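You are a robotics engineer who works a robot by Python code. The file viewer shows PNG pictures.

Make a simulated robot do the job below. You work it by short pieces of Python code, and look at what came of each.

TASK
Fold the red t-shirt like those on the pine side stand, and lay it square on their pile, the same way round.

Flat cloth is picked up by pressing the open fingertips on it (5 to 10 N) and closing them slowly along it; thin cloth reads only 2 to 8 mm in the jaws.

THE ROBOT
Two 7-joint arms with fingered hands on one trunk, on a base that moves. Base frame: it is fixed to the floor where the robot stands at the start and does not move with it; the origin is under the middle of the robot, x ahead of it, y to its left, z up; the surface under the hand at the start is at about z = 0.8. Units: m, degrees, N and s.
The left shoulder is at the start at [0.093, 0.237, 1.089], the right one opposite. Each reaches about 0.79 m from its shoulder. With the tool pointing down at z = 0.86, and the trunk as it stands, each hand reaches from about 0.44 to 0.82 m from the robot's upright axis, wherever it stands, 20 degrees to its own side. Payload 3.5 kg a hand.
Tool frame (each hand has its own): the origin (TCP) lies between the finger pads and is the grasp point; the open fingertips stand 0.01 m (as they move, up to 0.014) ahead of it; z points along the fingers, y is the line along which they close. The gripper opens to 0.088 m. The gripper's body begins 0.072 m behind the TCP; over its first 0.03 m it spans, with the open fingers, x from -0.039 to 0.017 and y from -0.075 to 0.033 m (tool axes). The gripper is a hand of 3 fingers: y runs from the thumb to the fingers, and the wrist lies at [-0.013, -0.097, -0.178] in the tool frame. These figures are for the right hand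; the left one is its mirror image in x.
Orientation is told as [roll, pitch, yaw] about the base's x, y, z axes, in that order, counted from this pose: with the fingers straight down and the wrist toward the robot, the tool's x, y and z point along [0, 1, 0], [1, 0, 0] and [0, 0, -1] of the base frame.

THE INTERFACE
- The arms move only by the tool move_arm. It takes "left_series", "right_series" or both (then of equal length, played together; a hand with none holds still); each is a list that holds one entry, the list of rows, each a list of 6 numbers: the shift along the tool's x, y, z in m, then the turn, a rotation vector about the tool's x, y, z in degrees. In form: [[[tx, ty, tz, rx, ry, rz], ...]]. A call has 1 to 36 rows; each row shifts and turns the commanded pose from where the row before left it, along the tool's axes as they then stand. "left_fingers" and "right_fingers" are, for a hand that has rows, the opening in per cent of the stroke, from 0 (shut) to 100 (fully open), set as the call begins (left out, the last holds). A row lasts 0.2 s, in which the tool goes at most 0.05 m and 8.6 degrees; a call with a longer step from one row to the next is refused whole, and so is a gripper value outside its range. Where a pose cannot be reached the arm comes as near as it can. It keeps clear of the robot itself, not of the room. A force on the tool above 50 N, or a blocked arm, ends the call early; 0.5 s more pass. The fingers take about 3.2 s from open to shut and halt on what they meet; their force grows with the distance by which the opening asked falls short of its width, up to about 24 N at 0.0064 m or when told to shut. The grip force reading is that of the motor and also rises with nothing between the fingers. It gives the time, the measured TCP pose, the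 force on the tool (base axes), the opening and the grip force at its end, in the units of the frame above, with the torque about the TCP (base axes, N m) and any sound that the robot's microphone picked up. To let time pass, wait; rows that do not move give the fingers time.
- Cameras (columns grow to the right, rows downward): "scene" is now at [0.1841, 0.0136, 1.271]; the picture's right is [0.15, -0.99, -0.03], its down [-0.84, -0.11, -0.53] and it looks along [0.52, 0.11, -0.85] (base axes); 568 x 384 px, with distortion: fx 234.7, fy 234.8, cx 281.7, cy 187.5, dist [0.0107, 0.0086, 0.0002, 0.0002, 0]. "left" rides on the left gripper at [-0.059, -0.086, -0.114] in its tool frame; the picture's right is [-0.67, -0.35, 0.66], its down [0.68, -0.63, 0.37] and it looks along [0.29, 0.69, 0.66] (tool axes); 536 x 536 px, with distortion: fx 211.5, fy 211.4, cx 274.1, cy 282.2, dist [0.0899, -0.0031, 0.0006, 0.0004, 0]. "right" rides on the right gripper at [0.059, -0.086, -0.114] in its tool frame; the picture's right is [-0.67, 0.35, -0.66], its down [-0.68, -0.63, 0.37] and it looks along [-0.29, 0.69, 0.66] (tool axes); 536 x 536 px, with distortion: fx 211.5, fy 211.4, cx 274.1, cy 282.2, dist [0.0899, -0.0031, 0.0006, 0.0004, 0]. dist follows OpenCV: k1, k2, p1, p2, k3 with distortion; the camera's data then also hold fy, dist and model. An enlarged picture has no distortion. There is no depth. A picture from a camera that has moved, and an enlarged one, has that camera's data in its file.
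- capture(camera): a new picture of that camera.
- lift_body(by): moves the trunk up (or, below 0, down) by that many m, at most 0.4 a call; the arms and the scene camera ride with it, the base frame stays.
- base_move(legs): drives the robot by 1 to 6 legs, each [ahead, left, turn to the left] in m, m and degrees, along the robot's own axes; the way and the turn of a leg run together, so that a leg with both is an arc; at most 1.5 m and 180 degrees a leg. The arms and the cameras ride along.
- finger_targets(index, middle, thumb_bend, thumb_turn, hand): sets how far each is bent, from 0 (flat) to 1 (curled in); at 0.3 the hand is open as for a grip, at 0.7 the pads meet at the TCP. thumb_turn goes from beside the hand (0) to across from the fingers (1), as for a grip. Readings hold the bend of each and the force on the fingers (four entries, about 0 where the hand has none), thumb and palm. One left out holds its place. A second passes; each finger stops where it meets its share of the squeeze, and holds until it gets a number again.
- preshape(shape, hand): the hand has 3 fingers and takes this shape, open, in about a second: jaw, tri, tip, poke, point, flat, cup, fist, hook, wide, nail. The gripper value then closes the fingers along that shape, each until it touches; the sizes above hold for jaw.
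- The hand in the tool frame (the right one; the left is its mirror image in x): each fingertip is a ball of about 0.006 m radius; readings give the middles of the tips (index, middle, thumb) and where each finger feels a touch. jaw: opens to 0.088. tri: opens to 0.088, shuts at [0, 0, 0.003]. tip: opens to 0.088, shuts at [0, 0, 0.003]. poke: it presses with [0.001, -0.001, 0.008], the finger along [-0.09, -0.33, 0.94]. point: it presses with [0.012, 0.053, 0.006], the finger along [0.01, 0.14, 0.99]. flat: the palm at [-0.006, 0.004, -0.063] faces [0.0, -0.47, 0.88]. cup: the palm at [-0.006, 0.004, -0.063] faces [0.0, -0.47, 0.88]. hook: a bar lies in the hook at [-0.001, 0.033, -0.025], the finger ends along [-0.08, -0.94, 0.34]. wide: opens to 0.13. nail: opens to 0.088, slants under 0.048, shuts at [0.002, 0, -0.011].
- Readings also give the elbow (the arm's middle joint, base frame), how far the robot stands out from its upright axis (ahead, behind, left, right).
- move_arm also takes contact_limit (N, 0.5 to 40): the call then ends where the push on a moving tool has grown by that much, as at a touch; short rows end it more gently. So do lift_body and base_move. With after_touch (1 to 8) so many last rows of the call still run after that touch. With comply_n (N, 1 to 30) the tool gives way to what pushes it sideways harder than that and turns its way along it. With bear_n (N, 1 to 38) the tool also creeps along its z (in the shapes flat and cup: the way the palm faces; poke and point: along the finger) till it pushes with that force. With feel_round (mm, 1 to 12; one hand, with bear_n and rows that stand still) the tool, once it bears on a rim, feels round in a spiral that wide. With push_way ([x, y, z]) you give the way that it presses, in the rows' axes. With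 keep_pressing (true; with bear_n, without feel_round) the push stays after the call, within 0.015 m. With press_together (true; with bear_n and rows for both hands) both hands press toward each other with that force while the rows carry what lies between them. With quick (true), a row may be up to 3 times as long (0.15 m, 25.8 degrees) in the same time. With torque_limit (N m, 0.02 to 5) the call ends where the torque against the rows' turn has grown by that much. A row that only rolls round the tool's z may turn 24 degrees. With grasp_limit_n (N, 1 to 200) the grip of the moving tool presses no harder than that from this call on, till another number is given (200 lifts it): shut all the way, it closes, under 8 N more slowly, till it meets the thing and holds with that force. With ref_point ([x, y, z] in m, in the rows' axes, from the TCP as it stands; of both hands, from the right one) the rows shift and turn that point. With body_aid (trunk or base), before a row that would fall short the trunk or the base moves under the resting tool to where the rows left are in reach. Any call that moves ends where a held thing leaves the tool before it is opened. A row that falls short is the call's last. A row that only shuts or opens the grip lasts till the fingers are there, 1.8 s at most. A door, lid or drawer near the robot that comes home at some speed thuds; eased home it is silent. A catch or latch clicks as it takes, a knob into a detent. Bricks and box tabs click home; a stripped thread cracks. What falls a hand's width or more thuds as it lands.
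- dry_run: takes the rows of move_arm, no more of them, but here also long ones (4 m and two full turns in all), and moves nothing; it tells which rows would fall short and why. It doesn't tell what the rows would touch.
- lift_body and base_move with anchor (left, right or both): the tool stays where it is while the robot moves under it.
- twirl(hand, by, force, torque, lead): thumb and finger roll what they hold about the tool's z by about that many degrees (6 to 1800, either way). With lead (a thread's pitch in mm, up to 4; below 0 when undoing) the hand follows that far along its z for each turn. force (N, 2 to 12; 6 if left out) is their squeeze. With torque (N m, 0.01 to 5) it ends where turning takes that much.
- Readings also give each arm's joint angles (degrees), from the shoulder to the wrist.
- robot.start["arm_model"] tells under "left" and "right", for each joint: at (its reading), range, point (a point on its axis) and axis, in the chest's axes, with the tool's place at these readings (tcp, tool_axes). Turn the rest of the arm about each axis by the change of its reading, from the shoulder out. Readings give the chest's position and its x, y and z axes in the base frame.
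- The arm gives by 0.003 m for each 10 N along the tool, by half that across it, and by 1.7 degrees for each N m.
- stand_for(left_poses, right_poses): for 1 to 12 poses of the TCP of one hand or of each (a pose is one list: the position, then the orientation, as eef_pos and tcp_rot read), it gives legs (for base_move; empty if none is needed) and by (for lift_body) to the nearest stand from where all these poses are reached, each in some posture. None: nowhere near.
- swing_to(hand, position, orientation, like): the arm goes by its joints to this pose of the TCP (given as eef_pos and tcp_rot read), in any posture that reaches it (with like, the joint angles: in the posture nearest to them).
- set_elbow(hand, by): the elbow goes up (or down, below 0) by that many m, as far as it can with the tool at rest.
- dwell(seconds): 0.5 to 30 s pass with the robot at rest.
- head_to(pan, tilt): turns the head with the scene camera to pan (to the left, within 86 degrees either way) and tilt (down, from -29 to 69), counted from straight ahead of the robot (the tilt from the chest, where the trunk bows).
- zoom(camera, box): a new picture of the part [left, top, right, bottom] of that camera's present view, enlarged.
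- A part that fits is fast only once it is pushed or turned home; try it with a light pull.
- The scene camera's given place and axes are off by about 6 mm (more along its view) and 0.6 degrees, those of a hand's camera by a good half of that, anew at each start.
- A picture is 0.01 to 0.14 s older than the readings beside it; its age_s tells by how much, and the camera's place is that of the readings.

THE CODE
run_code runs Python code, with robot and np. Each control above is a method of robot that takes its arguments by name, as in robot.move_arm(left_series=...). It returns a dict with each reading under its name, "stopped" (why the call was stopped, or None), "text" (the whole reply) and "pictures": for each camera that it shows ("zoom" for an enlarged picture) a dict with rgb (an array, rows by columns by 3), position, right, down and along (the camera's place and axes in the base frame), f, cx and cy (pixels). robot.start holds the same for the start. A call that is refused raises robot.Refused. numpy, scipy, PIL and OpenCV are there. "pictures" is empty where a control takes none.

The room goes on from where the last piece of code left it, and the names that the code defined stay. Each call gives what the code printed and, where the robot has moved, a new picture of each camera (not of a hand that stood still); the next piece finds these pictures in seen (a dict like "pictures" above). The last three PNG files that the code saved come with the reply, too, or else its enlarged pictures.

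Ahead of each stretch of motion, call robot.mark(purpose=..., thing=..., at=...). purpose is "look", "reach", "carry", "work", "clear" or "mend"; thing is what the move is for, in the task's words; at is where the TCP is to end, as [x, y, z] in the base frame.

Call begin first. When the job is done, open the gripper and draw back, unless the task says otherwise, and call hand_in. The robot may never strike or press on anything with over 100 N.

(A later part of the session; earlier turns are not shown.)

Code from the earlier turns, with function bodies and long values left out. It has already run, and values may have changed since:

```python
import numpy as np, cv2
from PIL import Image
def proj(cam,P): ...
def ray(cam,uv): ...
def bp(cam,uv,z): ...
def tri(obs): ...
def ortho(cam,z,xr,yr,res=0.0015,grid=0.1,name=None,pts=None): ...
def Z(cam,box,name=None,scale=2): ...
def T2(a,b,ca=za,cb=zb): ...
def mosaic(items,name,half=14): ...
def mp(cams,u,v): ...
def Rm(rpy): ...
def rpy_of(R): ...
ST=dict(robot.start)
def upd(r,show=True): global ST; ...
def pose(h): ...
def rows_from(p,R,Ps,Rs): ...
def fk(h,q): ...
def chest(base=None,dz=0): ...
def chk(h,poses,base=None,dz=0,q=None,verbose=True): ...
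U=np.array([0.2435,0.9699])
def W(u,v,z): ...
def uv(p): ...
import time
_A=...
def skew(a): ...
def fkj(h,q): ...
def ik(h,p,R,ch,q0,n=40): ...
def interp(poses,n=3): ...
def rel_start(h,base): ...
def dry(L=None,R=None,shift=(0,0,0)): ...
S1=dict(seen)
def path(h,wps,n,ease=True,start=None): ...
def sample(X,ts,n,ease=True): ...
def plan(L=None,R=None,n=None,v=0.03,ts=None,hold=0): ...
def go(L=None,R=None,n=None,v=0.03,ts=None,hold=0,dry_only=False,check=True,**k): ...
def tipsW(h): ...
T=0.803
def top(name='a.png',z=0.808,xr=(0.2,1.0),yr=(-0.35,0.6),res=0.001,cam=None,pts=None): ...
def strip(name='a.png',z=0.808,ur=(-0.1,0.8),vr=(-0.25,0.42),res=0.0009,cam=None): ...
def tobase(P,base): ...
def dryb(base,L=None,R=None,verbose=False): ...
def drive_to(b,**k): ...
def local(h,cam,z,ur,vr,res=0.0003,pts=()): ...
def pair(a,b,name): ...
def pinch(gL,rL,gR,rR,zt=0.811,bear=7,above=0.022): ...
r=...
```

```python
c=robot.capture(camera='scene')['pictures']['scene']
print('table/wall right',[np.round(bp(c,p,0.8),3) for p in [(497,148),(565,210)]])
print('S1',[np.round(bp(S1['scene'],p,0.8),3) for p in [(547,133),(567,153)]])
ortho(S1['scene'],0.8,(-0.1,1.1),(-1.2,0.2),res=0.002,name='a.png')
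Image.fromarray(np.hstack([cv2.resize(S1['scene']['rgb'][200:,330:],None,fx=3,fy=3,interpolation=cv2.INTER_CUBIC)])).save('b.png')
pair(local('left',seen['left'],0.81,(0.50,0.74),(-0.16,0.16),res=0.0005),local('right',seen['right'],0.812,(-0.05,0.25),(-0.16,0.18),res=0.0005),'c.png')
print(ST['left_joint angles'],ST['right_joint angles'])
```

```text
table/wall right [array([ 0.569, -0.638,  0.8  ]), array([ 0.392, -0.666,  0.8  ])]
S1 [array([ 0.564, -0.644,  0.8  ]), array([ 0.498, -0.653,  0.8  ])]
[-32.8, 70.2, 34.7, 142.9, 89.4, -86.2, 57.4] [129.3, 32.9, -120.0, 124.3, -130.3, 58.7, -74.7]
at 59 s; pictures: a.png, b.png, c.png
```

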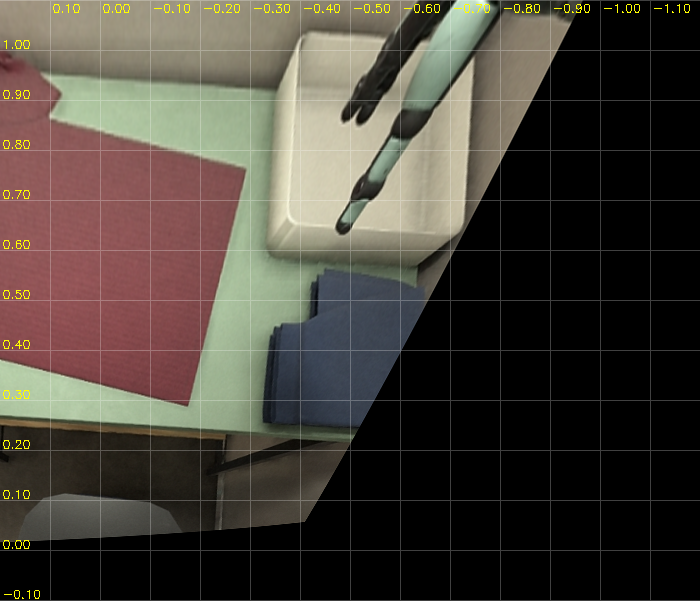

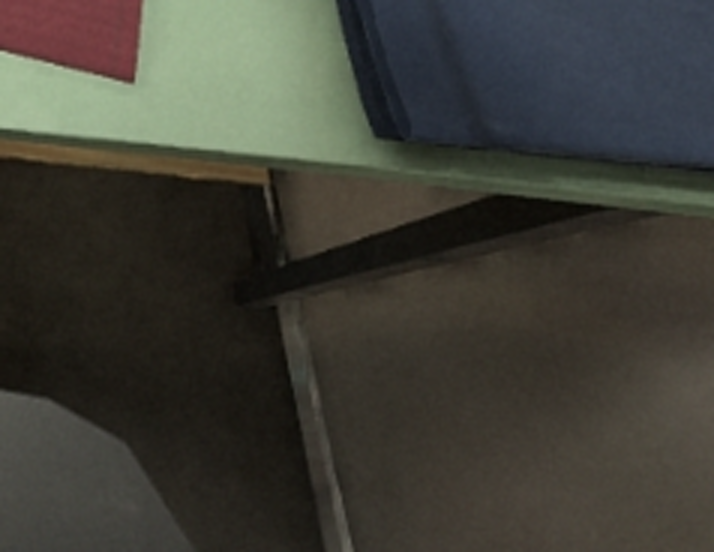

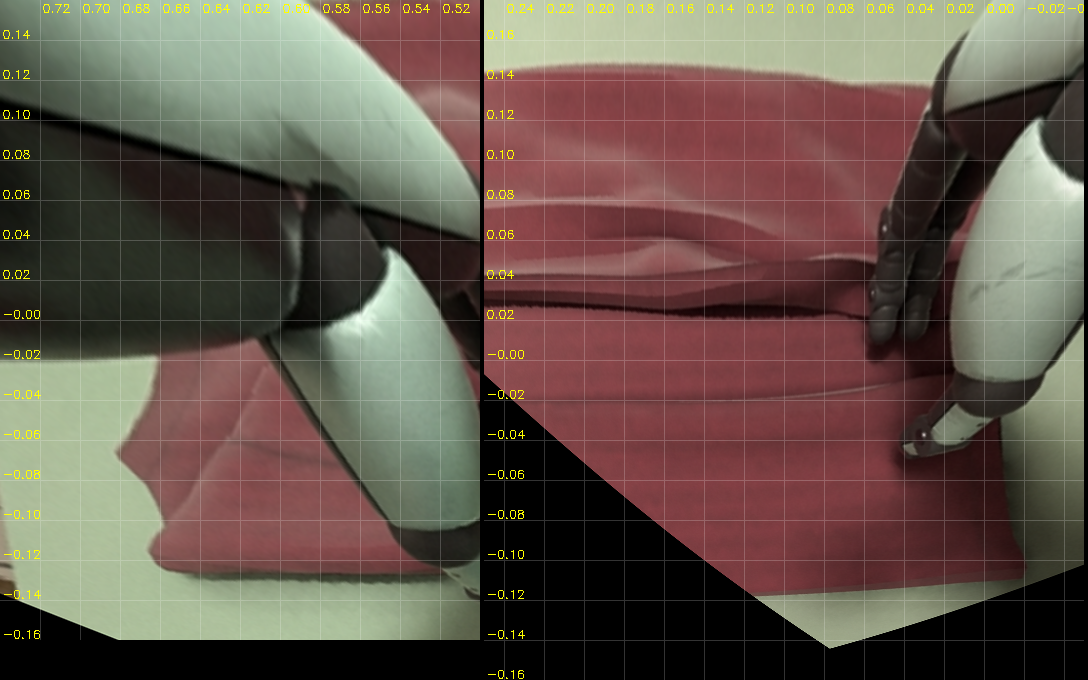

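```python
def seq(h,items,verbose=False,start=None):
    P=[]
    for b,p,r in items: P+=tobase([(p,r)],b)
    p,Rr=pose(h)
    t=robot.dry_run(**{h+'_series':[rows_from(p,Rr,[a for a,b in P],[Rm(b) for a,b in P])]})['text']
    t=[l for l in t.split('\n') if 'fingertips' not in l]
    return 'ok' if t[0].startswith('every') else ' | '.join(t)[21:(900 if verbose else 170)]
cur=ST['robot x, y, heading']
def test(B2,B1,yl,yr,gl,gr):
    L=[(cur,pose('left')[0]+[0.05,0,0.08],[0,5,-20]),(B2,W(.63,-.09,.87),[0,0,yl]),(B2,W(.63,-.09,.81),[0,0,yl]),(B2,W(.49,-.09,1.0),[0,0,yl]),(B1,W(.19,-.09,1.0),[0,0,yl]),(B1,W(.06,-.09,.84),[0,0,yl]),(B1,W(.15,-.09,.9),[0,0,(yl+gl)/2]),(B1,W(.33,-.08,.87),[0,0,gl]),(B1,W(.33,-.08,.81),[0,0,gl]),(B1,W(.25,-.08,1.22),[0,0,gl])]
    R=[(cur,pose('right')[0]+[0.05,0,0.08],[0,5,0]),(B2,W(.63,.115,.87),[0,0,yr]),(B2,W(.63,.115,.81),[0,0,yr]),(B2,W(.49,.115,1.0),[0,0,yr]),(B1,W(.19,.115,1.0),[0,0,yr]),(B1,W(.06,.115,.84),[0,0,yr]),(B1,W(.15,.115,.9),[0,0,(yr+gr)/2]),(B1,W(.33,.105,.87),[0,0,gr]),(B1,W(.33,.105,.81),[0,0,gr]),(B1,W(.25,.105,1.22),[0,0,gr])]
    print(B2,B1,yl,yr,gl,gr);print('   L',seq('left',L));print('   R',seq('right',R))
t0=time.time()
test([0.02,0.1,35],[-0.055,-0.19,35],-14,45,65,76)
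test([0.02,0.08,45],[-0.055,-0.21,45],10,60,65,76)
test([0.0,0.08,45],[-0.075,-0.21,45],45,76,76,76)
test([0.0,0.08,35],[-0.075,-0.21,35],45,76,65,76)
print(time.time()-t0)
```

```text
[0.02, 0.1, 35] [-0.055, -0.19, 35] -14 45 65 76
   L short: row 4, 5, 6, 7, 8, 10 (row 4: the arm would meet the other arm; short by 0.084 m and 0.0 degrees; the last pose is in reach with the trunk mov
   R  short: row 8, 9, 10 (row 8: joint 7 at its end (1 is at the shoulder); short by 0.185 m and 17.0 degrees; another posture of the arm reaches the las
[0.02, 0.08, 45] [-0.055, -0.21, 45] 10 60 65 76
   L short: row 4, 5, 6, 7, 8, 10 (row 4: the arm would meet the other arm; short by 0.105 m and 0.0 degrees; no clear posture reaches the last pose from 
   R  short: row 2, 3, 4, 5, 6, 7, 8, 9, 10 (row 2: joint 7 at its end (1 is at the shoulder); short by 0.012 m and 0.0 degrees; another posture of the ar
[0.0, 0.08, 45] [-0.075, -0.21, 45] 45 76 76 76
   L short: row 4, 5, 6, 7, 8, 9, 10 (row 4: the arm would meet the other arm; short by 0.118 m and 0.0 degrees; no clear posture reaches the last pose fr
   R  short: row 2, 3, 4, 5, 6, 7, 8, 9, 10 (row 2: joint 7 at its end (1 is at the shoulder); short by 0.108 m and 4.0 degrees; another posture of the ar
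[0.0, 0.08, 35] [-0.075, -0.21, 35] 45 76 65 76
   L short: row 4, 5, 6, 7, 8, 10 (row 4: the arm would meet the other arm; short by 0.089 m and 0.0 degrees; the last pose is in reach with the trunk mov
   R  short: row 2, 3, 4, 5, 6, 7, 8, 9, 10 (row 2: joint 7 at its end (1 is at the shoulder); short by 0.111 m and 8.0 degrees; the last pose is in reach
3.248424768447876
at 59 s; pictures: scene
```

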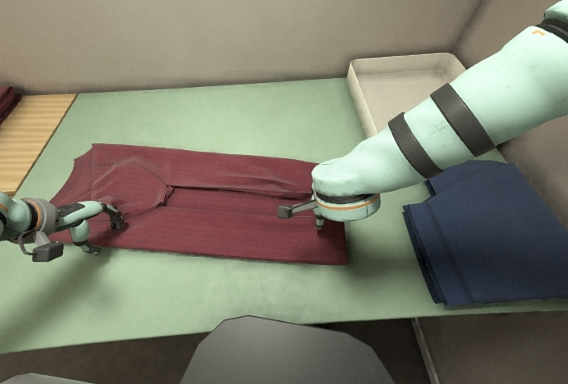

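```python
import re
def seq2(L,R,n=420):
    kw={}
    for h,items in (('left',L),('right',R)):
        P=[]
        for b,p,r in items: P+=tobase([(p,r)],b)
        p,Rr=pose(h);kw[h+'_series']=[rows_from(p,Rr,[a for a,b in P],[Rm(b) for a,b in P])]
    t=robot.dry_run(**kw)['text']
    t=[l[:n] for l in t.split('\n') if 'fingertips' not in l]
    return '\n    '.join(t)
def test(B2,B1,yl,yr,gl,gr,n=200,h=1.0):
    L=[(cur,pose('left')[0]+[0.05,0,0.08],[0,5,-20]),(B2,W(.63,-.09,.87),[0,0,yl]),(B2,W(.63,-.09,.81),[0,0,yl]),(B2,W(.49,-.09,h),[0,0,yl]),(B1,W(.19,-.09,h),[0,0,yl]),(B1,W(.06,-.09,.84),[0,0,yl]),(B1,W(.15,-.09,.9),[0,0,(yl+gl)/2]),(B1,W(.33,-.08,.87),[0,0,gl]),(B1,W(.33,-.08,.81),[0,0,gl]),(B1,W(.25,-.08,1.22),[0,-30,gl])]
    R=[(cur,pose('right')[0]+[0.05,0,0.08],[0,5,0]),(B2,W(.63,.115,.87),[0,0,yr]),(B2,W(.63,.115,.81),[0,0,yr]),(B2,W(.49,.115,h),[0,0,yr]),(B1,W(.19,.115,h),[0,0,yr]),(B1,W(.06,.115,.84),[0,0,yr]),(B1,W(.15,.115,.9),[0,0,(yr+gr)/2]),(B1,W(.33,.105,.87),[0,0,gr]),(B1,W(.33,.105,.81),[0,0,gr]),(B1,W(.25,.105,1.22),[0,-30,gr])]
    print(B2,B1,yl,yr,gl,gr);print('   ',seq2(L,R,n))
test([0.02,0.1,35],[-0.055,-0.19,35],-14,45,65,76)
test([0.02,0.08,45],[-0.055,-0.21,45],10,50,60,65)
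test([0.0,0.08,45],[-0.075,-0.21,45],31,45,60,65)
# which postures exist at the fold grip
rng=np.random.default_rng(0)
def postures(h,p,r,b,N=60,dz=0):
    ch=chest(b,dz);rg=_A[h][5];out=[]
    for i in range(N):
        q,ep,er,pts=ik(h,p,Rm(r),ch,rng.uniform(rg[:,0],rg[:,1]),80)
        if ep<1 and er<.5: out.append((min(np.min(q-rg[:,0]),np.min(rg[:,1]-q)),q,pts[3]))
    out.sort(key=lambda x:-x[0]);return out
for h,p,y in (('left',W(.33,-.08,.81),76),('left',W(.33,-.08,.81),60),('right',W(.33,.105,.81),76)):
    o=postures(h,p,[0,0,y],[-0.055,-0.21,45]);print(h,y,len(o))
    for m,q,e in o[:6]: print('  ',round(m),np.round(q),np.round(e,2))
```

```text
[0.02, 0.1, 35] [-0.055, -0.19, 35] -14 45 65 76
    right hand would fall short: row 7, 8, 9, 10 (row 7: joint 7 at its end (1 is at the shoulder); short by 0.012 m and 2.0 degrees; another posture of the arm reaches the last pose; with body_aid the ro
[0.02, 0.08, 45] [-0.055, -0.21, 45] 10 50 60 65
    left hand would fall short: row 10 (row 10: the arm would meet the robot's body; short by 0.102 m and 8.0 degrees; no clear posture reaches the last pose from here; it does with the base -0.071 m ahea
    right hand would fall short: row 8, 9, 10 (row 8: joint 7 at its end (1 is at the shoulder); short by 0.07 m and 3.0 degrees; another posture of the arm reaches the last pose; with body_aid the robot 
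[0.0, 0.08, 45] [-0.075, -0.21, 45] 31 45 60 65
    left hand would fall short: row 6, 7, 10 (row 6: the arm would meet the robot's body; short by 0.061 m and 0.0 degrees; no clear posture reaches the last pose from here; it does with the base -0.071 m
    right hand would fall short: row 8, 9, 10 (row 8: joint 7 at its end (1 is at the shoulder); short by 0.108 m and 6.0 degrees; another posture of the arm reaches the last pose; with body_aid the robot
left 76 24
   14 [ 104.   -9.  -93.   32. -143.   94. -108.] [0.14 0.08 1.06]
   14 [100.  -9. -83.  32.  84. -98. 129.] [0.14 0.08 1.05]
   13 [ 107.  -10. -104.   32.  103.  -90.  128.] [0.14 0.08 1.07]
   13 [  96.  -10.  -71.   32.   72. -102.  128.] [0.14 0.08 1.03]
   12 [ 110.  -11. -112.   32.  111.  -86.  127.] [0.14 0.07 1.08]
   12 [  95.  -11.  -67.   32.   68. -103.  127.] [0.13 0.08 1.03]
left 60 29
   24 [100.   1. -87.  49.  80. -90. 120.] [0.13 0.13 1.05]
   23 [ 98.   0. -83.  49.  78. -92. 120.] [0.12 0.13 1.05]
   23 [ 106.    0.  -99.   49. -137.   82. -107.] [0.13 0.13 1.08]
   23 [ 94.  -0. -76.  49.  72. -96. 119.] [0.12 0.13 1.03]
   20 [  87.   -3.  -61.   49.   59. -102.  114.] [0.11 0.12 1.  ]
   16 [  82.   -7.  -48.   49.   45. -105.  109.] [0.11 0.11 0.98]
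right 76 34
   57 [ 69.  52. -50.  59. 100. -60.  -1.] [ 0.46 -0.26  1.01]
   57 [ 65.  48. -38.  59.  93. -66.  -0.] [ 0.46 -0.25  0.99]
   56 [ 75.  55. -65.  59. 108. -52.  -4.] [ 0.47 -0.26  1.04]
   52 [ 59.  29.   2.  58.  69. -89.  -4.] [ 0.41 -0.21  0.93]
   40 [ 86.  57. -88.  59. 124. -41. -10.] [ 0.47 -0.25  1.08]
   33 [ 90.  57. -97.  59. 131. -37. -14.] [ 0.47 -0.24  1.09]
at 59 s; pictures: scene
```

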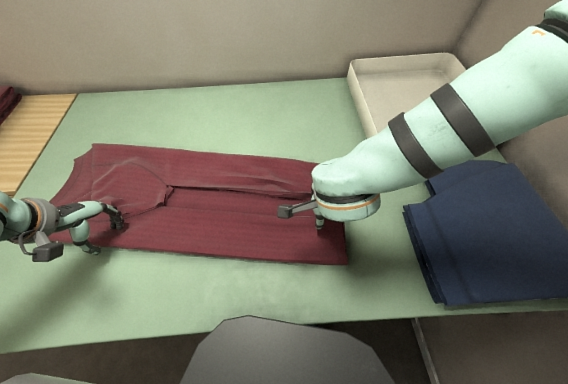

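```python
def test(B2,B1,yl,yle,gl,n=170,h=1.02):
    yr=B2[2]-5
    L=[(cur,pose('left')[0]+[0.05,0,0.08],[0,5,-20]),(B2,W(.635,-.085,.87),[0,0,yl]),(B2,W(.635,-.085,.81),[0,0,yl]),(B2,W(.48,-.085,h),[0,0,yl]),(B1,W(.2,-.085,h),[0,0,yle]),(B1,W(.06,-.085,.84),[0,0,yle]),(B1,W(.15,-.085,.9),[0,0,(yle+gl)/2]),(B1,W(.33,-.08,.87),[0,0,gl]),(B1,W(.33,-.08,.81),[0,0,gl]),(B1,W(.30,-.08,.95),[0,0,gl])]
    R=[(cur,pose('right')[0]+[0.05,0,0.08],[0,5,0]),(B2,W(.635,.11,.87),[0,0,yr]),(B2,W(.635,.11,.81),[0,0,yr]),(B2,W(.48,.11,h),[0,0,yr]),(B1,W(.2,.11,h),[0,0,yr]),(B1,W(.06,.11,.84),[0,0,yr]),(B1,W(.15,.11,.9),[0,0,yr]),(B1,W(.33,.105,.87),[0,0,yr]),(B1,W(.33,.105,.81),[0,0,yr]),(B1,W(.30,.105,.95),[0,0,yr])]
    print(B2,B1,yl,yle,gl);print('   ',seq2(L,R,n))
    R2=[(b,p,[0,0,76]) for b,p,r in R[1:]];q=[65,48,-38,59,93,-66,0];s=''
    for b,p,r in R2:
        q,ep,er,pts=ik('right',p,Rm(r),chest(b),q,100);s+=' %.0f(j4 %.0f,elb y %.2f)'%(ep+er,q[3],pts[3][1])
    print('    R2',s)
test([-0.01,0.08,35],[-0.08,-0.2,35],60,45,60)
test([-0.02,0.05,35],[-0.09,-0.23,35],60,50,65)
test([-0.02,0.05,30],[-0.09,-0.23,30],55,50,60)
test([-0.02,0.03,40],[-0.09,-0.25,32],65,55,65)
```

```text
[-0.01, 0.08, 35] [-0.08, -0.2, 35] 60 45 60
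    left hand would fall short: row 6 (row 6: the arm would meet the robot's body; short by 0.011 m and 0.0 degrees; another posture of the arm reaches the last pose; with bo
    R2  6(j4 11,elb y 0.11) 14(j4 6,elb y 0.10) 55(j4 6,elb y 0.06) 52(j4 6,elb y -0.21) 97(j4 6,elb y -0.29) 76(j4 6,elb y -0.24) 4(j4 6,elb y -0.16) 1(j4 11,elb y -0.17) 19(j4 6,elb y -0.17)
[-0.02, 0.05, 35] [-0.09, -0.23, 35] 60 50 65
    right hand would fall short: row 2, 3 (row 2: the arm is stretched; short by 0.005 m and 0.0 degrees; another posture of the arm reaches the last pose; with body_aid the 
    R2  26(j4 19,elb y 0.10) 33(j4 19,elb y 0.10) 0(j4 66,elb y -0.10) 0(j4 64,elb y -0.37) 0(j4 91,elb y -0.51) 0(j4 79,elb y -0.43) 14(j4 16,elb y -0.18) 21(j4 16,elb y -0.18) 0(j4 28,elb y -0.24)
[-0.02, 0.05, 30] [-0.09, -0.23, 30] 55 50 60
    right hand would fall short: row 2, 3, 4, 8, 9, 10 (row 2: the arm is stretched; short by 0.03 m and 2.0 degrees; another posture of the arm reaches the last pose; with b
    R2  41(j4 19,elb y 0.08) 49(j4 19,elb y 0.08) 0(j4 58,elb y -0.09) 0(j4 55,elb y -0.36) 0(j4 86,elb y -0.50) 0(j4 72,elb y -0.42) 30(j4 16,elb y -0.19) 38(j4 16,elb y -0.20) 11(j4 16,elb y -0.20)
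[-0.02, 0.03, 40] [-0.09, -0.25, 32] 65 55 65
    right hand would fall short: row 3, 8, 9, 10 (row 3: joint 7 at its end (1 is at the shoulder); short by 0.02 m and 0.0 degrees; another posture of the arm reaches the la
    R2  20(j4 18,elb y 0.10) 27(j4 18,elb y 0.10) 0(j4 70,elb y -0.10) 0(j4 55,elb y -0.36) 0(j4 87,elb y -0.51) 0(j4 72,elb y -0.43) 33(j4 16,elb y -0.20) 41(j4 16,elb y -0.20) 13(j4 7,elb y -0.23)
at 59 s; pictures: scene
```

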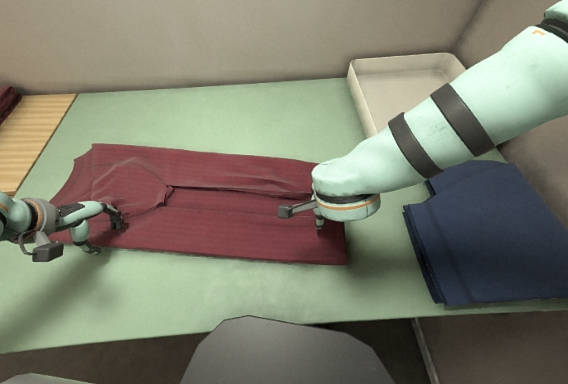

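```python
robot.mark(purpose='reach',thing='red t-shirt, shoulder corners',at=W(.635,-.085,.81).tolist())
r=go(L=[(pose('left')[0]+[0.01,0,0.04],[0,10,-17]),(np.array([0.56,0.17,0.96]),[0,0,-10])],R=[(pose('right')[0]+[0.005,0,0.04],[0,10,-10]),(np.array([0.56,-0.33,0.98]),[0,0,-8])],v=0.035)
B2=[0.01,0.07,38]
if r:
    print(ST['right_elbow'])
    r=drive_to(B2);print(ST['stands out'],ST['right_joint angles'],ST['left_joint angles'])
    strip('a.png')
```

```text
t 61.5 stopped None base [0.0601, -0.0351, -16.1]
  left [0.5594, 0.1701, 0.9596] [0.3, 0.1, -10.4] F [0.3, -0.2, -0.1] w 0.0442 gf 0.1 ff [0.0, 0.1, 0.0, 0.1, 0.1, 0.0]
  right [0.56, -0.3302, 0.9796] [0.0, 0.2, -7.9] F [0.5, -0.6, -0.7] w 0.0439 gf 0.2 ff [0.0, 0.0, 0.0, 0.0, 0.0, 0.1]
[0.243, -0.471, 1.285]
leg [-3.00e-02  1.17e-01  5.41e+01]
t 64.8 stopped None base [0.0094, 0.0746, 38.7]
  left [0.1304, 0.5976, 0.9594] [0.2, 0.2, 45.2] F [0.0, -0.1, 0.0] w 0.0442 gf 0.1 ff [0.0, 0.0, 0.1, 0.0, 0.0, 0.1]
  right [0.5411, 0.3119, 0.9797] [0.0, 0.2, 47.1] F [-0.3, -0.3, 0.2] w 0.0439 gf 0.0 ff [0.0, 0.0, 0.0, 0.1, 0.0, 0.0]
[0.62, 0.25, 0.6, 0.44] [139.2, 62.5, -125.5, 111.3, -112.1, 48.3, -119.2] [-20.7, 106.1, 38.9, 135.4, 92.7, -74.8, 85.6]
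at 65 s; pictures: scene, right, left, a.png
```

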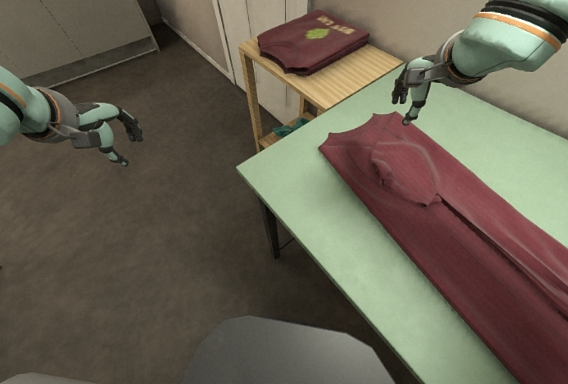

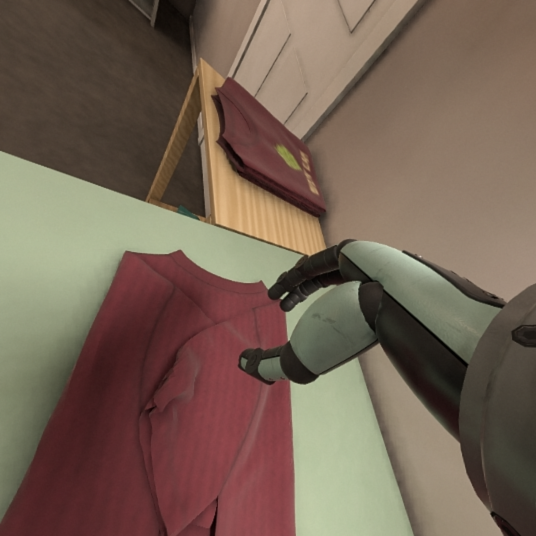

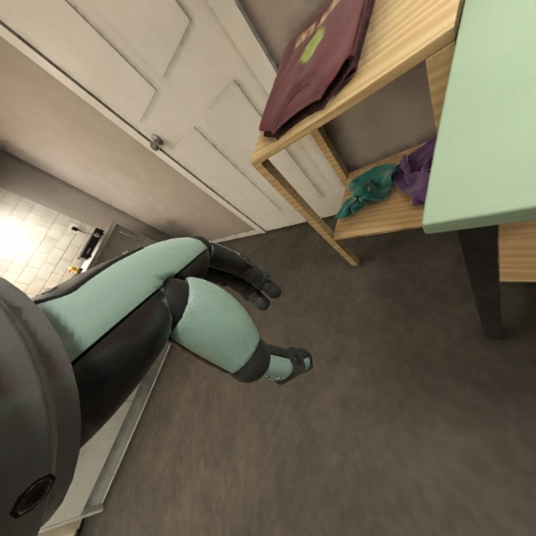

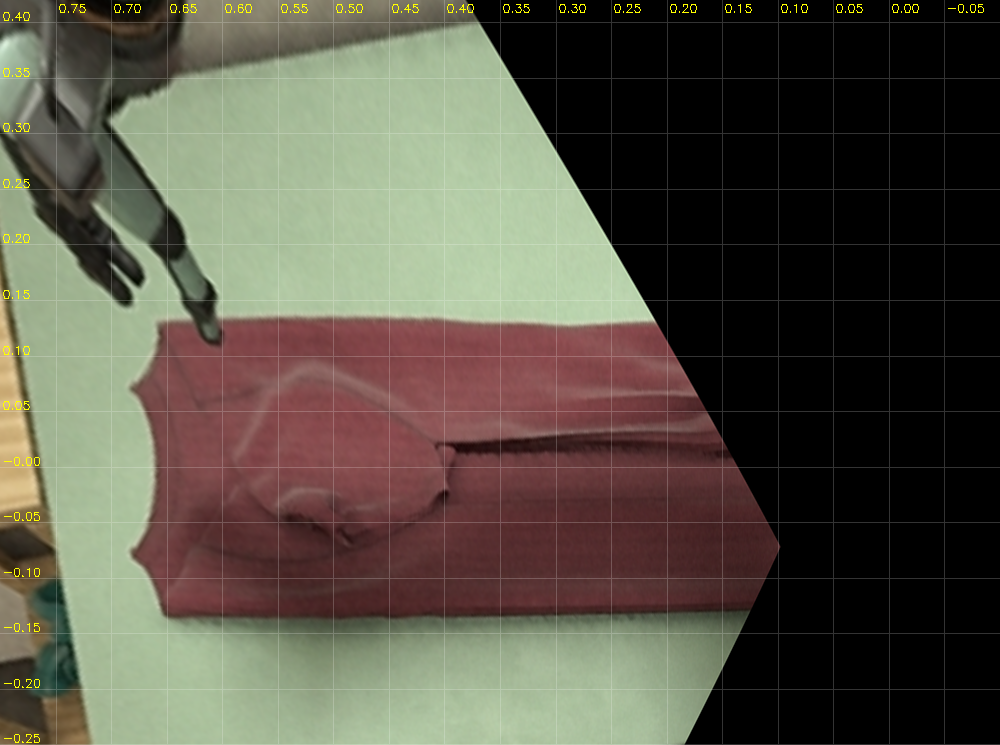

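```python
pa=Z('scene',[245,0,380,90],'a.png');pb=Z('right',[195,70,345,220],'b.png');pc=Z('left',[240,0,390,150],'c.png')
S3=dict(seen)
```

```text
at 65 s; pictures: a.png, b.png, c.png
```

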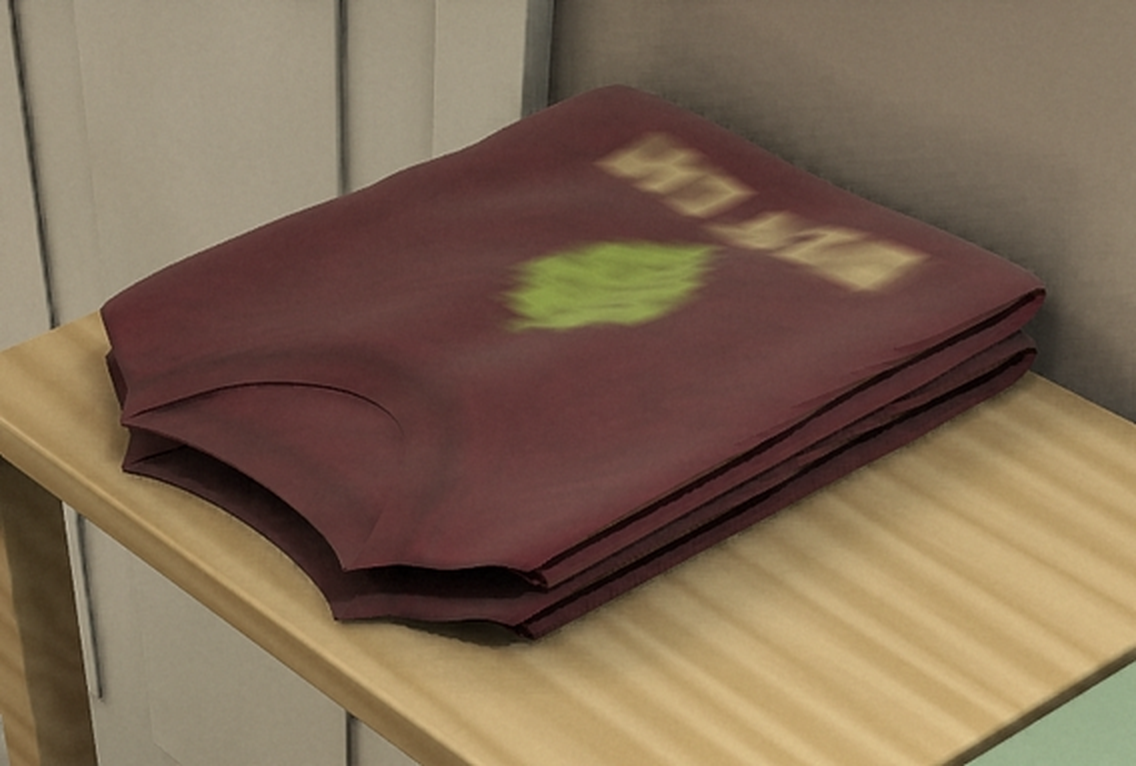

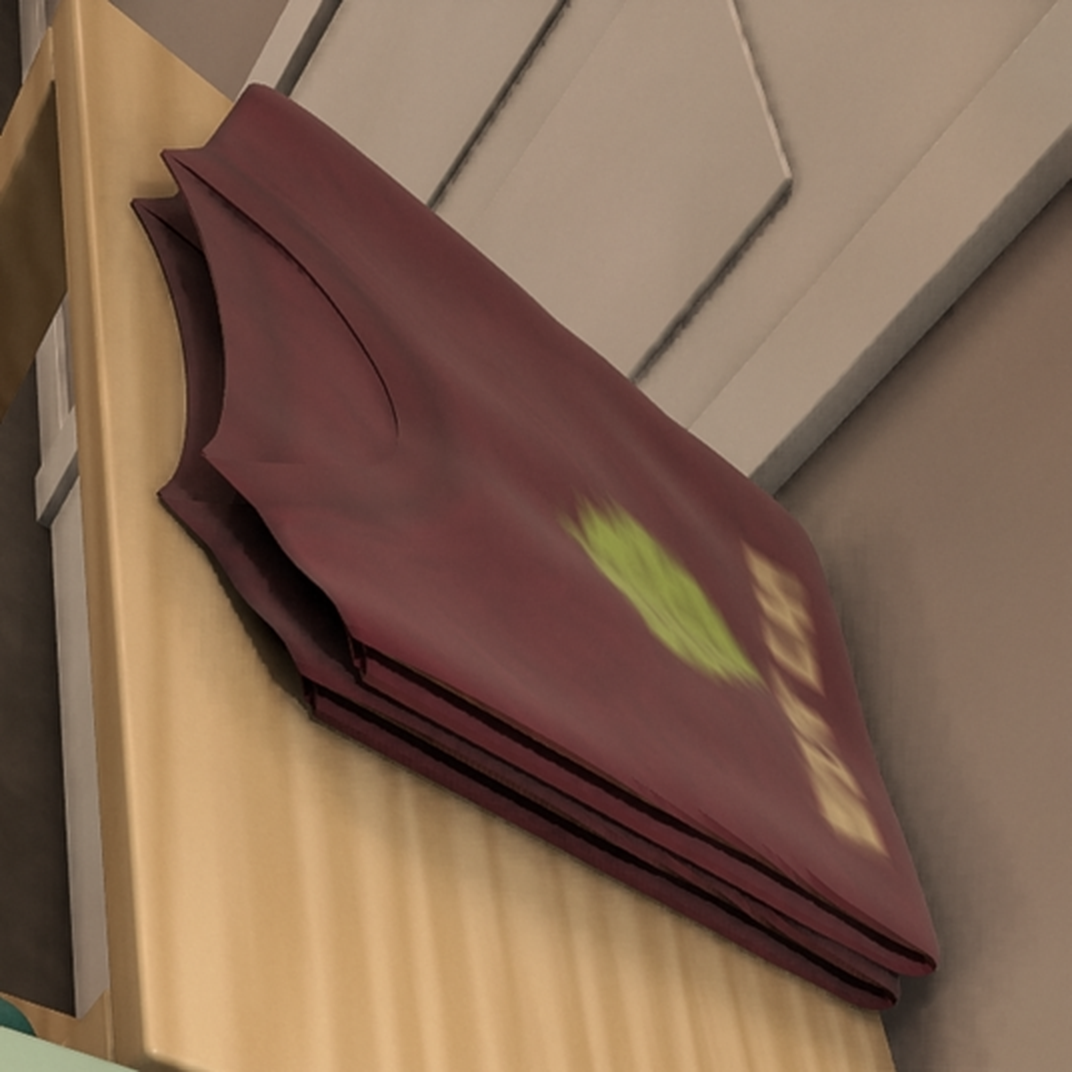

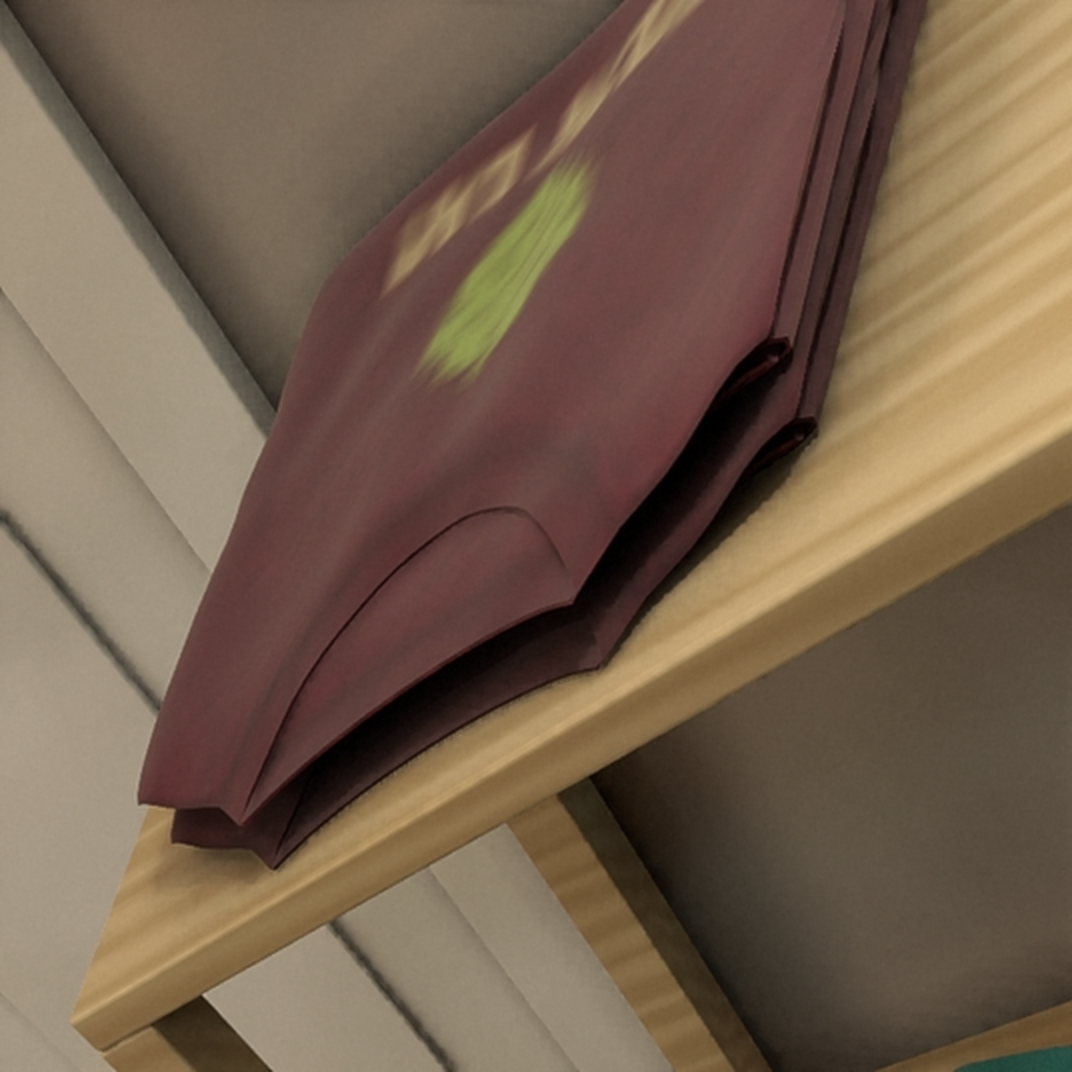

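```python
def T3(*obs):
    p,e=tri([(c,((a[0]-.5)/2,(a[1]-.5)/2)) for c,a in obs if a is not None]);return np.round(p,3),[x.tolist() for x in e]
PT={}
for n,a,b,c in [('neckL',(122,423),(162,152),(241,824)),('neckR',(344,570),(204,455),(574,602)),('cornL',(102,310),(250,86),(139,802)),('cornR',(527,570),(353,638),(772,337)),('farR',(1044,291),(935,962),None),('farL',(612,86),(802,525),(332,272)),('leafN',(510,330),(565,515),(440,385)),('txtL',(597,162),(745,543),(385,295)),('txtR',(930,256),(888,855),None),('standFL',None,None,None),('lowneckR',(336,620),(158,494),(598,669)),('lowneckL',(122,470),(132,202),(274,869))]:
    if a is None: continue
    print(n,T3((pa,a),(pb,b),(pc,c)), 'hands only',T3((pb,b),(pc,c))[0] if c else '')
print('stand corner',T3((pb,(62,-8)),(pc,(75,1020))))
print('neckN',tri([(S3['right'],(181,250)),(S3['scene'],(330,133))]))
for n,p in dict(shN=(126,251),neckN=(181,250),neckF=(261,281)).items(): print(n,uv(bp(S3['right'],p,0.808)))
Image.fromarray(local('right',S3['right'],0.81,(0.40,0.74),(-0.16,0.18),res=0.0005)).save('a.png')
```

```text
neckL (array([0.659, 0.899, 0.822]), [[3.5, -6.5], [-4.5, -2.3], [2.5, 4.2]]) hands only [0.662 0.9   0.823]
neckR (array([0.653, 0.753, 0.822]), [[5.8, -6.9], [-6.6, -2.4], [1.1, 5.6]]) hands only [0.658 0.753 0.822]
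cornL (array([0.695, 0.955, 0.834]), [[2.8, -5.6], [-2.8, -3.6], [3.4, 4.3]]) hands only [0.699 0.957 0.835]
cornR (array([0.687, 0.686, 0.835]), [[6.9, -6.5], [-6.9, -2.9], [0.6, 6.2]]) hands only [0.692 0.686 0.835]
farR (array([0.974, 0.665, 0.842]), [[6.0, -6.2], [-7.0, -0.3]]) hands only 
farL (array([0.993, 0.931, 0.841]), [[3.8, -6.9], [-4.2, -1.2], [2.4, 2.6]]) hands only [1.002 0.936 0.841]
leafN (array([0.817, 0.828, 0.832]), [[1.7, -13.2], [-3.8, -2.7], [10.0, 7.2]]) hands only [0.825 0.834 0.834]
txtL (array([0.943, 0.893, 0.835]), [[4.3, -6.9], [-4.7, -1.3], [2.1, 2.8]]) hands only [0.952 0.897 0.835]
txtR (array([0.973, 0.723, 0.838]), [[5.0, -6.3], [-6.5, 0.4]]) hands only 
lowneckR (array([0.649, 0.754, 0.802]), [[4.9, -6.7], [-5.6, -2.2], [1.8, 5.4]]) hands only [0.653 0.755 0.803]
lowneckL (array([0.657, 0.9  , 0.802]), [[4.3, -6.1], [-4.9, -2.3], [1.6, 4.2]]) hands only [0.661 0.901 0.803]
stand corner (array([0.651, 1.019, 0.798]), [[2.4, -5.3], [3.5, 2.6]])
neckN (array([0.56533031, 0.48011539, 0.77680642]), [array([-0.2,  0.7]), array([-0.2, -0.4])])
shN [ 0.653 -0.122]
neckN [ 0.684 -0.063]
neckF [0.683 0.088]
at 65 s; pictures: a.png
```

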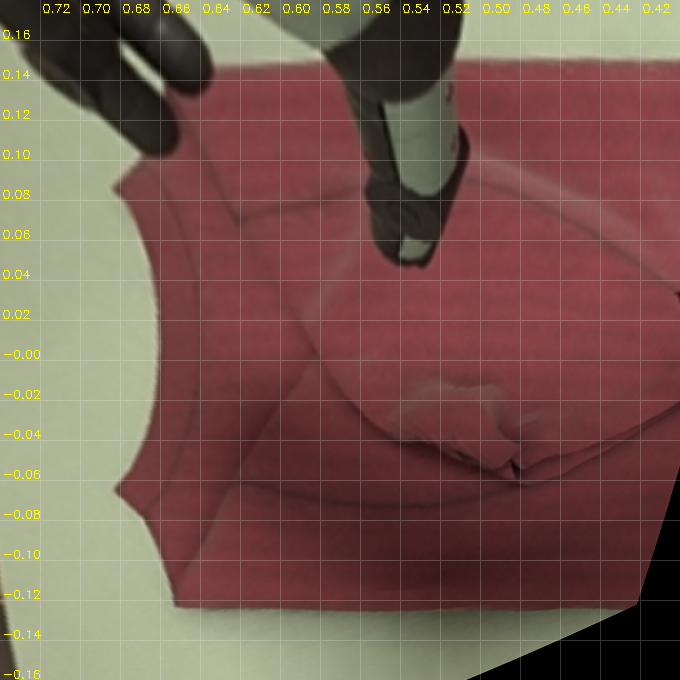

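```python
gR=W(.62,.118,.811);gL=W(.62,-.095,.811)
ch=chest();q0=np.array(ST['right_joint angles'])
for seed in ([65,48,-38,59,93,-66,0],[90,50,-80,50,110,-45,-10],[100,50,-100,50,130,-40,-20]):
    q1,ep,er,pts=ik('right',gR+[0,0,0.10],Rm([0,0,76]),ch,seed,100);print(np.round(q1),ep,er,pts[3].round(2))
    for s in np.linspace(0,1,7):
        p,R,pts,_=fkj('right',q0+s*(q1-q0));print('   ',(ch[1]@p+ch[0]).round(2),(ch[1]@R[:,2]).round(2))
```

```text
[ 82.  41. -39.  47.  99. -78.  -1.] 0.26556974355575125 0.03654362610659615 [0.52 0.04 1.05]
    [0.54 0.31 0.98] [ 0. -0. -1.]
    [0.46 0.43 1.04] [-0.58  0.49 -0.65]
    [0.47 0.5  1.17] [-0.56  0.81  0.17]
    [0.6  0.51 1.25] [0.16 0.71 0.69]
    [0.74 0.46 1.19] [0.9  0.31 0.32]
    [0.78 0.39 1.04] [ 0.83 -0.01 -0.57]
    [0.71 0.36 0.91] [ 0.  0. -1.]
[ 94.  48. -76.  47. 125. -61.  -7.] 0.07593596270683449 0.02017034556045699 [0.52 0.03 1.1 ]
    [0.54 0.31 0.98] [ 0. -0. -1.]
    [0.49 0.4  1.02] [-0.56  0.48 -0.67]
    [0.52 0.47 1.11] [-0.46  0.89  0.05]
    [0.64 0.49 1.16] [0.26 0.84 0.47]
    [0.76 0.44 1.11] [0.91 0.4  0.13]
    [0.78 0.38 0.99] [ 0.78  0.   -0.62]
    [0.71 0.36 0.91] [ 0.  0. -1.]
[101.  49. -96.  47. 141. -53. -14.] 0.0386968064472688 0.012651393244188241 [0.52 0.04 1.13]
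    [0.54 0.31 0.98] [ 0. -0. -1.]
    [0.5  0.39 1.01] [-0.56  0.46 -0.69]
    [0.54 0.46 1.08] [-0.42  0.91 -0.02]
    [0.66 0.47 1.12] [0.31 0.88 0.35]
    [0.77 0.42 1.07] [0.91 0.41 0.04]
    [0.78 0.36 0.97] [ 0.76 -0.02 -0.65]
    [0.71 0.36 0.91] [ 0.  0. -1.]
at 65 s; pictures: none, as the robot has not moved
```

```python
robot.mark(purpose='reach',thing='red t-shirt, shoulder corners',at=gR.tolist())
r=upd(robot.swing_to(hand='right',position=(gR+[0,0,0.10]).tolist(),orientation=[0,0,76],like=[90,47,-65,47,118,-65,-5]))
print(ST['right_joint angles'],ST['right_elbow'])
r=go(L=[(gL+[0,0,0.04],[0,0,62])],R=[(gR+[0,0,0.04],[0,0,76])],v=0.035,left_fingers=52,right_fingers=52)
if r:
    print(ST['left_joint angles'],ST['right_joint angles'])
    pair(local('left',robot.capture(camera='left')['pictures']['left'],0.81,(0.53,0.71),(-0.17,0.0),pts=tipsW('left')),local('right',robot.capture(camera='right')['pictures']['right'],0.81,(0.53,0.71),(0.02,0.19),pts=tipsW('right')),'a.png')
```

```text
t 69.9 stopped None base [0.0094, 0.0746, 38.7]
  left [0.1311, 0.5973, 0.9595] [0.2, 0.2, 45.2] F [-0.4, 0.0, -0.3] w 0.0442 gf 0.1 ff [0.0, 0.0, 0.0, 0.0, 0.1, 0.0]
  right [0.7135, 0.3567, 0.911] [0.1, 0.1, 76.1] F [0.7, -0.5, -0.4] w 0.0437 gf 0.2 ff [0.0, 0.0, 0.1, 0.1, 0.0, 0.0]
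[88.4, 47.7, -61.6, 49.4, 114.2, -67.7, -2.6] [0.526, 0.029, 1.082]
t 75.1 stopped None base [0.0094, 0.0746, 38.7]
  left [0.5063, 0.409, 0.8507] [0.2, 0.1, 61.7] F [-1.0, 0.0, 0.5] w 0.0444 gf 0.1 ff [0.1, 0.0, 0.0, 0.0, 0.0, 0.0]
  right [0.7146, 0.3562, 0.8502] [0.2, 0.0, 76.1] F [0.7, -1.2, 0.4] w 0.0451 gf 0.1 ff [0.0, 0.0, 0.0, 0.1, 0.1, 0.1]
[87.6, 13.1, -63.3, 71.5, 75.1, -119.5, 132.2] [82.9, 44.8, -60.9, 47.4, 110.9, -61.6, -7.1]
at 75 s; pictures: scene, right, left, a.png
```

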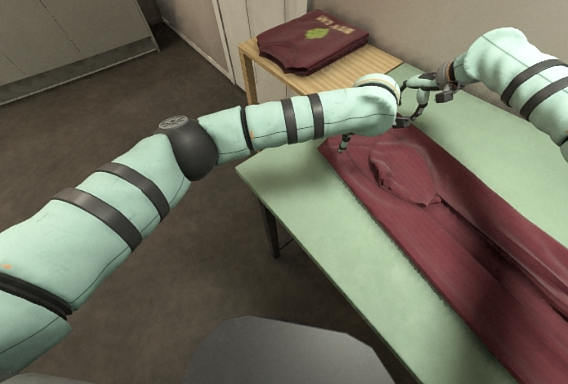

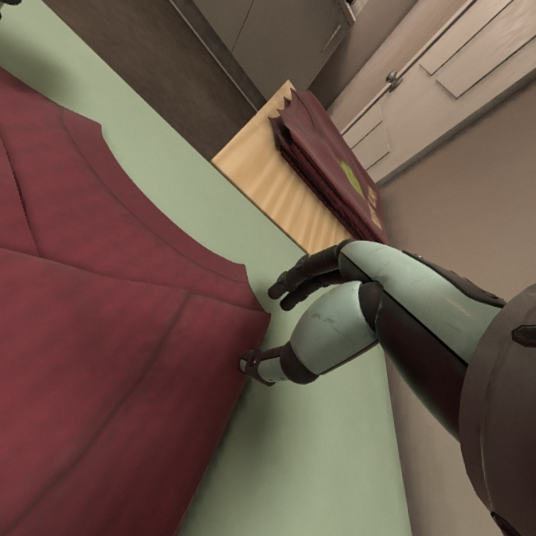

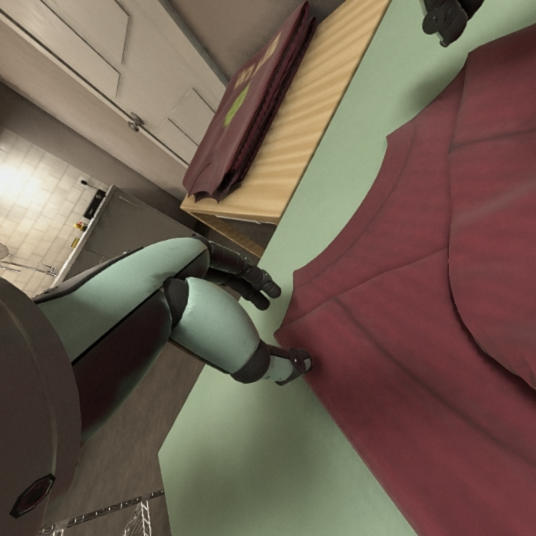

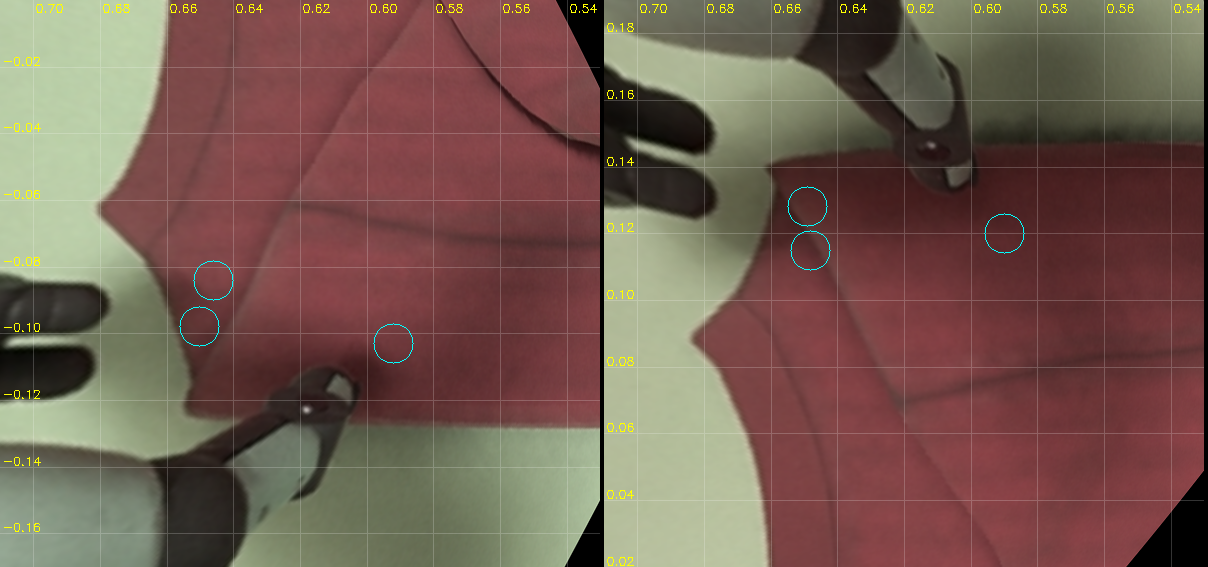

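```python
cur=ST['robot x, y, heading']
def test(B1,Bg,yle,gl,h=1.03,n=200,u1=.47):
    du=(np.array(B1[:2])-cur[:2])@U
    L=[(cur,W(.62,-.095,.81),[0,0,62]),(cur,W(.58,-.095,.92),[0,0,60]),(cur,W(u1,-.095,h),[0,0,56]),(B1,W(u1+du,-.095,h),[0,0,56]),(B1,W(.10,-.095,.92),[0,0,(56+yle)/2]),(B1,W(.055,-.095,.84),[0,0,yle]),(B1,W(.12,-.09,.89),[0,0,yle]),(Bg,W(.32,-.09,.88),[0,0,gl]),(Bg,W(.32,-.09,.81),[0,0,gl]),(Bg,W(.30,-.09,.95),[0,0,gl])]
    R=[(cur,W(.62,.116,.81),[0,0,76]),(cur,W(.58,.116,.92),[0,0,76]),(cur,W(u1,.116,h),[0,0,76]),(B1,W(u1+du,.116,h),[0,0,76]),(B1,W(.10,.116,.92),[0,0,76]),(B1,W(.055,.116,.84),[0,0,76]),(B1,W(.12,.11,.89),[0,0,76]),(Bg,W(.32,.11,.88),[0,0,76]),(Bg,W(.32,.11,.81),[0,0,76]),(Bg,W(.30,.11,.95),[0,0,76])]
    print(B1,Bg,yle,gl,round(du,3));print('   ',seq2(L,R,n))
test([-0.07,-0.22,38.7],[-0.07,-0.22,38.7],45,62)
test([-0.07,-0.22,38.7],[-0.07,-0.22,38.7],35,62)
test([-0.09,-0.23,38.7],[-0.04,-0.18,38.7],45,66)
test([-0.09,-0.23,38.7],[-0.04,-0.18,38.7],40,70)
test([-0.075,-0.25,38.7],[-0.04,-0.2,38.7],45,70)
```

```text
[-0.07, -0.22, 38.7] [-0.07, -0.22, 38.7] 45 62 -0.305
    every row is in reach
[-0.07, -0.22, 38.7] [-0.07, -0.22, 38.7] 35 62 -0.305
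    every row is in reach
[-0.09, -0.23, 38.7] [-0.04, -0.18, 38.7] 45 66 -0.32
    every row is in reach
[-0.09, -0.23, 38.7] [-0.04, -0.18, 38.7] 40 70 -0.32
    every row is in reach
[-0.075, -0.25, 38.7] [-0.04, -0.2, 38.7] 45 70 -0.335
    every row is in reach
at 75 s; pictures: scene
```

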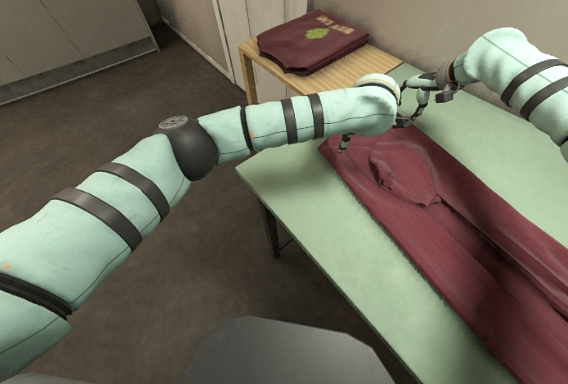

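```python
gR=W(.62,.116,.811);gL=W(.62,-.096,.811)
robot.mark(purpose='work',thing='red t-shirt: pinch both shoulder corners',at=gL.tolist())
r=pinch(gL,[0,0,62],gR,[0,0,76])
if r and r['left_grip_force']>15:
    Z('left',[220,250,380,410],'a.png',1);Z('right',[190,250,350,410],'b.png',1)
    robot.mark(purpose='work',thing='red t-shirt: fold the collar end onto the hem',at=W(.06,-.096,.84).tolist())
    r=go(L=[(W(.612,-.096,.845),[0,0,62]),(W(.575,-.096,.915),[0,0,61])],R=[(W(.612,.116,.845),[0,0,76]),(W(.575,.116,.915),[0,0,76])],v=0.018)
    strip('c.png')
```

```text
t 77.1 stopped None base [0.0094, 0.0746, 38.7]
  left [0.5057, 0.4096, 0.8142] [-0.3, -0.2, 62.2] F [0.8, -0.3, 1.2] w 0.0446 gf 0.1 ff [0.0, 0.0, 0.0, 0.0, 0.0, 0.1]
  right [0.7106, 0.3581, 0.8147] [-0.2, 0.0, 75.7] F [2.1, 0.1, 1.3] w 0.0476 gf 0.0 ff [0.1, 0.0, 0.0, 0.1, 0.0, 0.0]
t 78.5 stopped None base [0.0094, 0.0746, 38.7]
  left [0.5055, 0.4092, 0.8122] [-0.3, -0.1, 62.2] F [0.3, -0.7, 6.4] w 0.0444 gf 0.0 ff [0.0, 0.0, 0.1, 0.0, 0.0, 0.0]
  right [0.7105, 0.358, 0.8123] [-0.2, -0.1, 75.7] F [1.5, -0.7, 7.0] w 0.0453 gf 0.0 ff [0.1, 0.0, 0.1, 0.0, 0.1, 0.1]
t 81.8 stopped None base [0.0094, 0.0746, 38.7]
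  left [0.5052, 0.408, 0.8123] [-0.3, -0.1, 62.2] F [-1.3, -3.2, 6.3] w 0.0 gf 24.3 ff [0.1, 0.0, 0.0, 0.1, 0.1, 0.0]
  right [0.7097, 0.357, 0.8124] [-0.3, 0.0, 75.7] F [0.8, -1.4, 8.3] w 0.0 gf 23.8 ff [0.1, 0.0, 0.0, 0.0, 0.0, 0.0]
t 84.0 stopped None base [0.0094, 0.0746, 38.7]
  left [0.4957, 0.3668, 0.9114] [0.4, 0.1, 61.1] F [0.7, -0.1, -1.4] w 0.0 gf 23.9 ff [0.0, 0.1, 0.1, 0.1, 0.0, 0.0]
  right [0.7009, 0.3142, 0.9108] [-0.1, 0.0, 76.2] F [-0.6, 0.1, 0.4] w 0.0 gf 23.5 ff [0.0, 0.1, 0.0, 0.0, 0.0, 0.0]
at 84 s; pictures: scene, right, left, a.png, b.png, c.png
```

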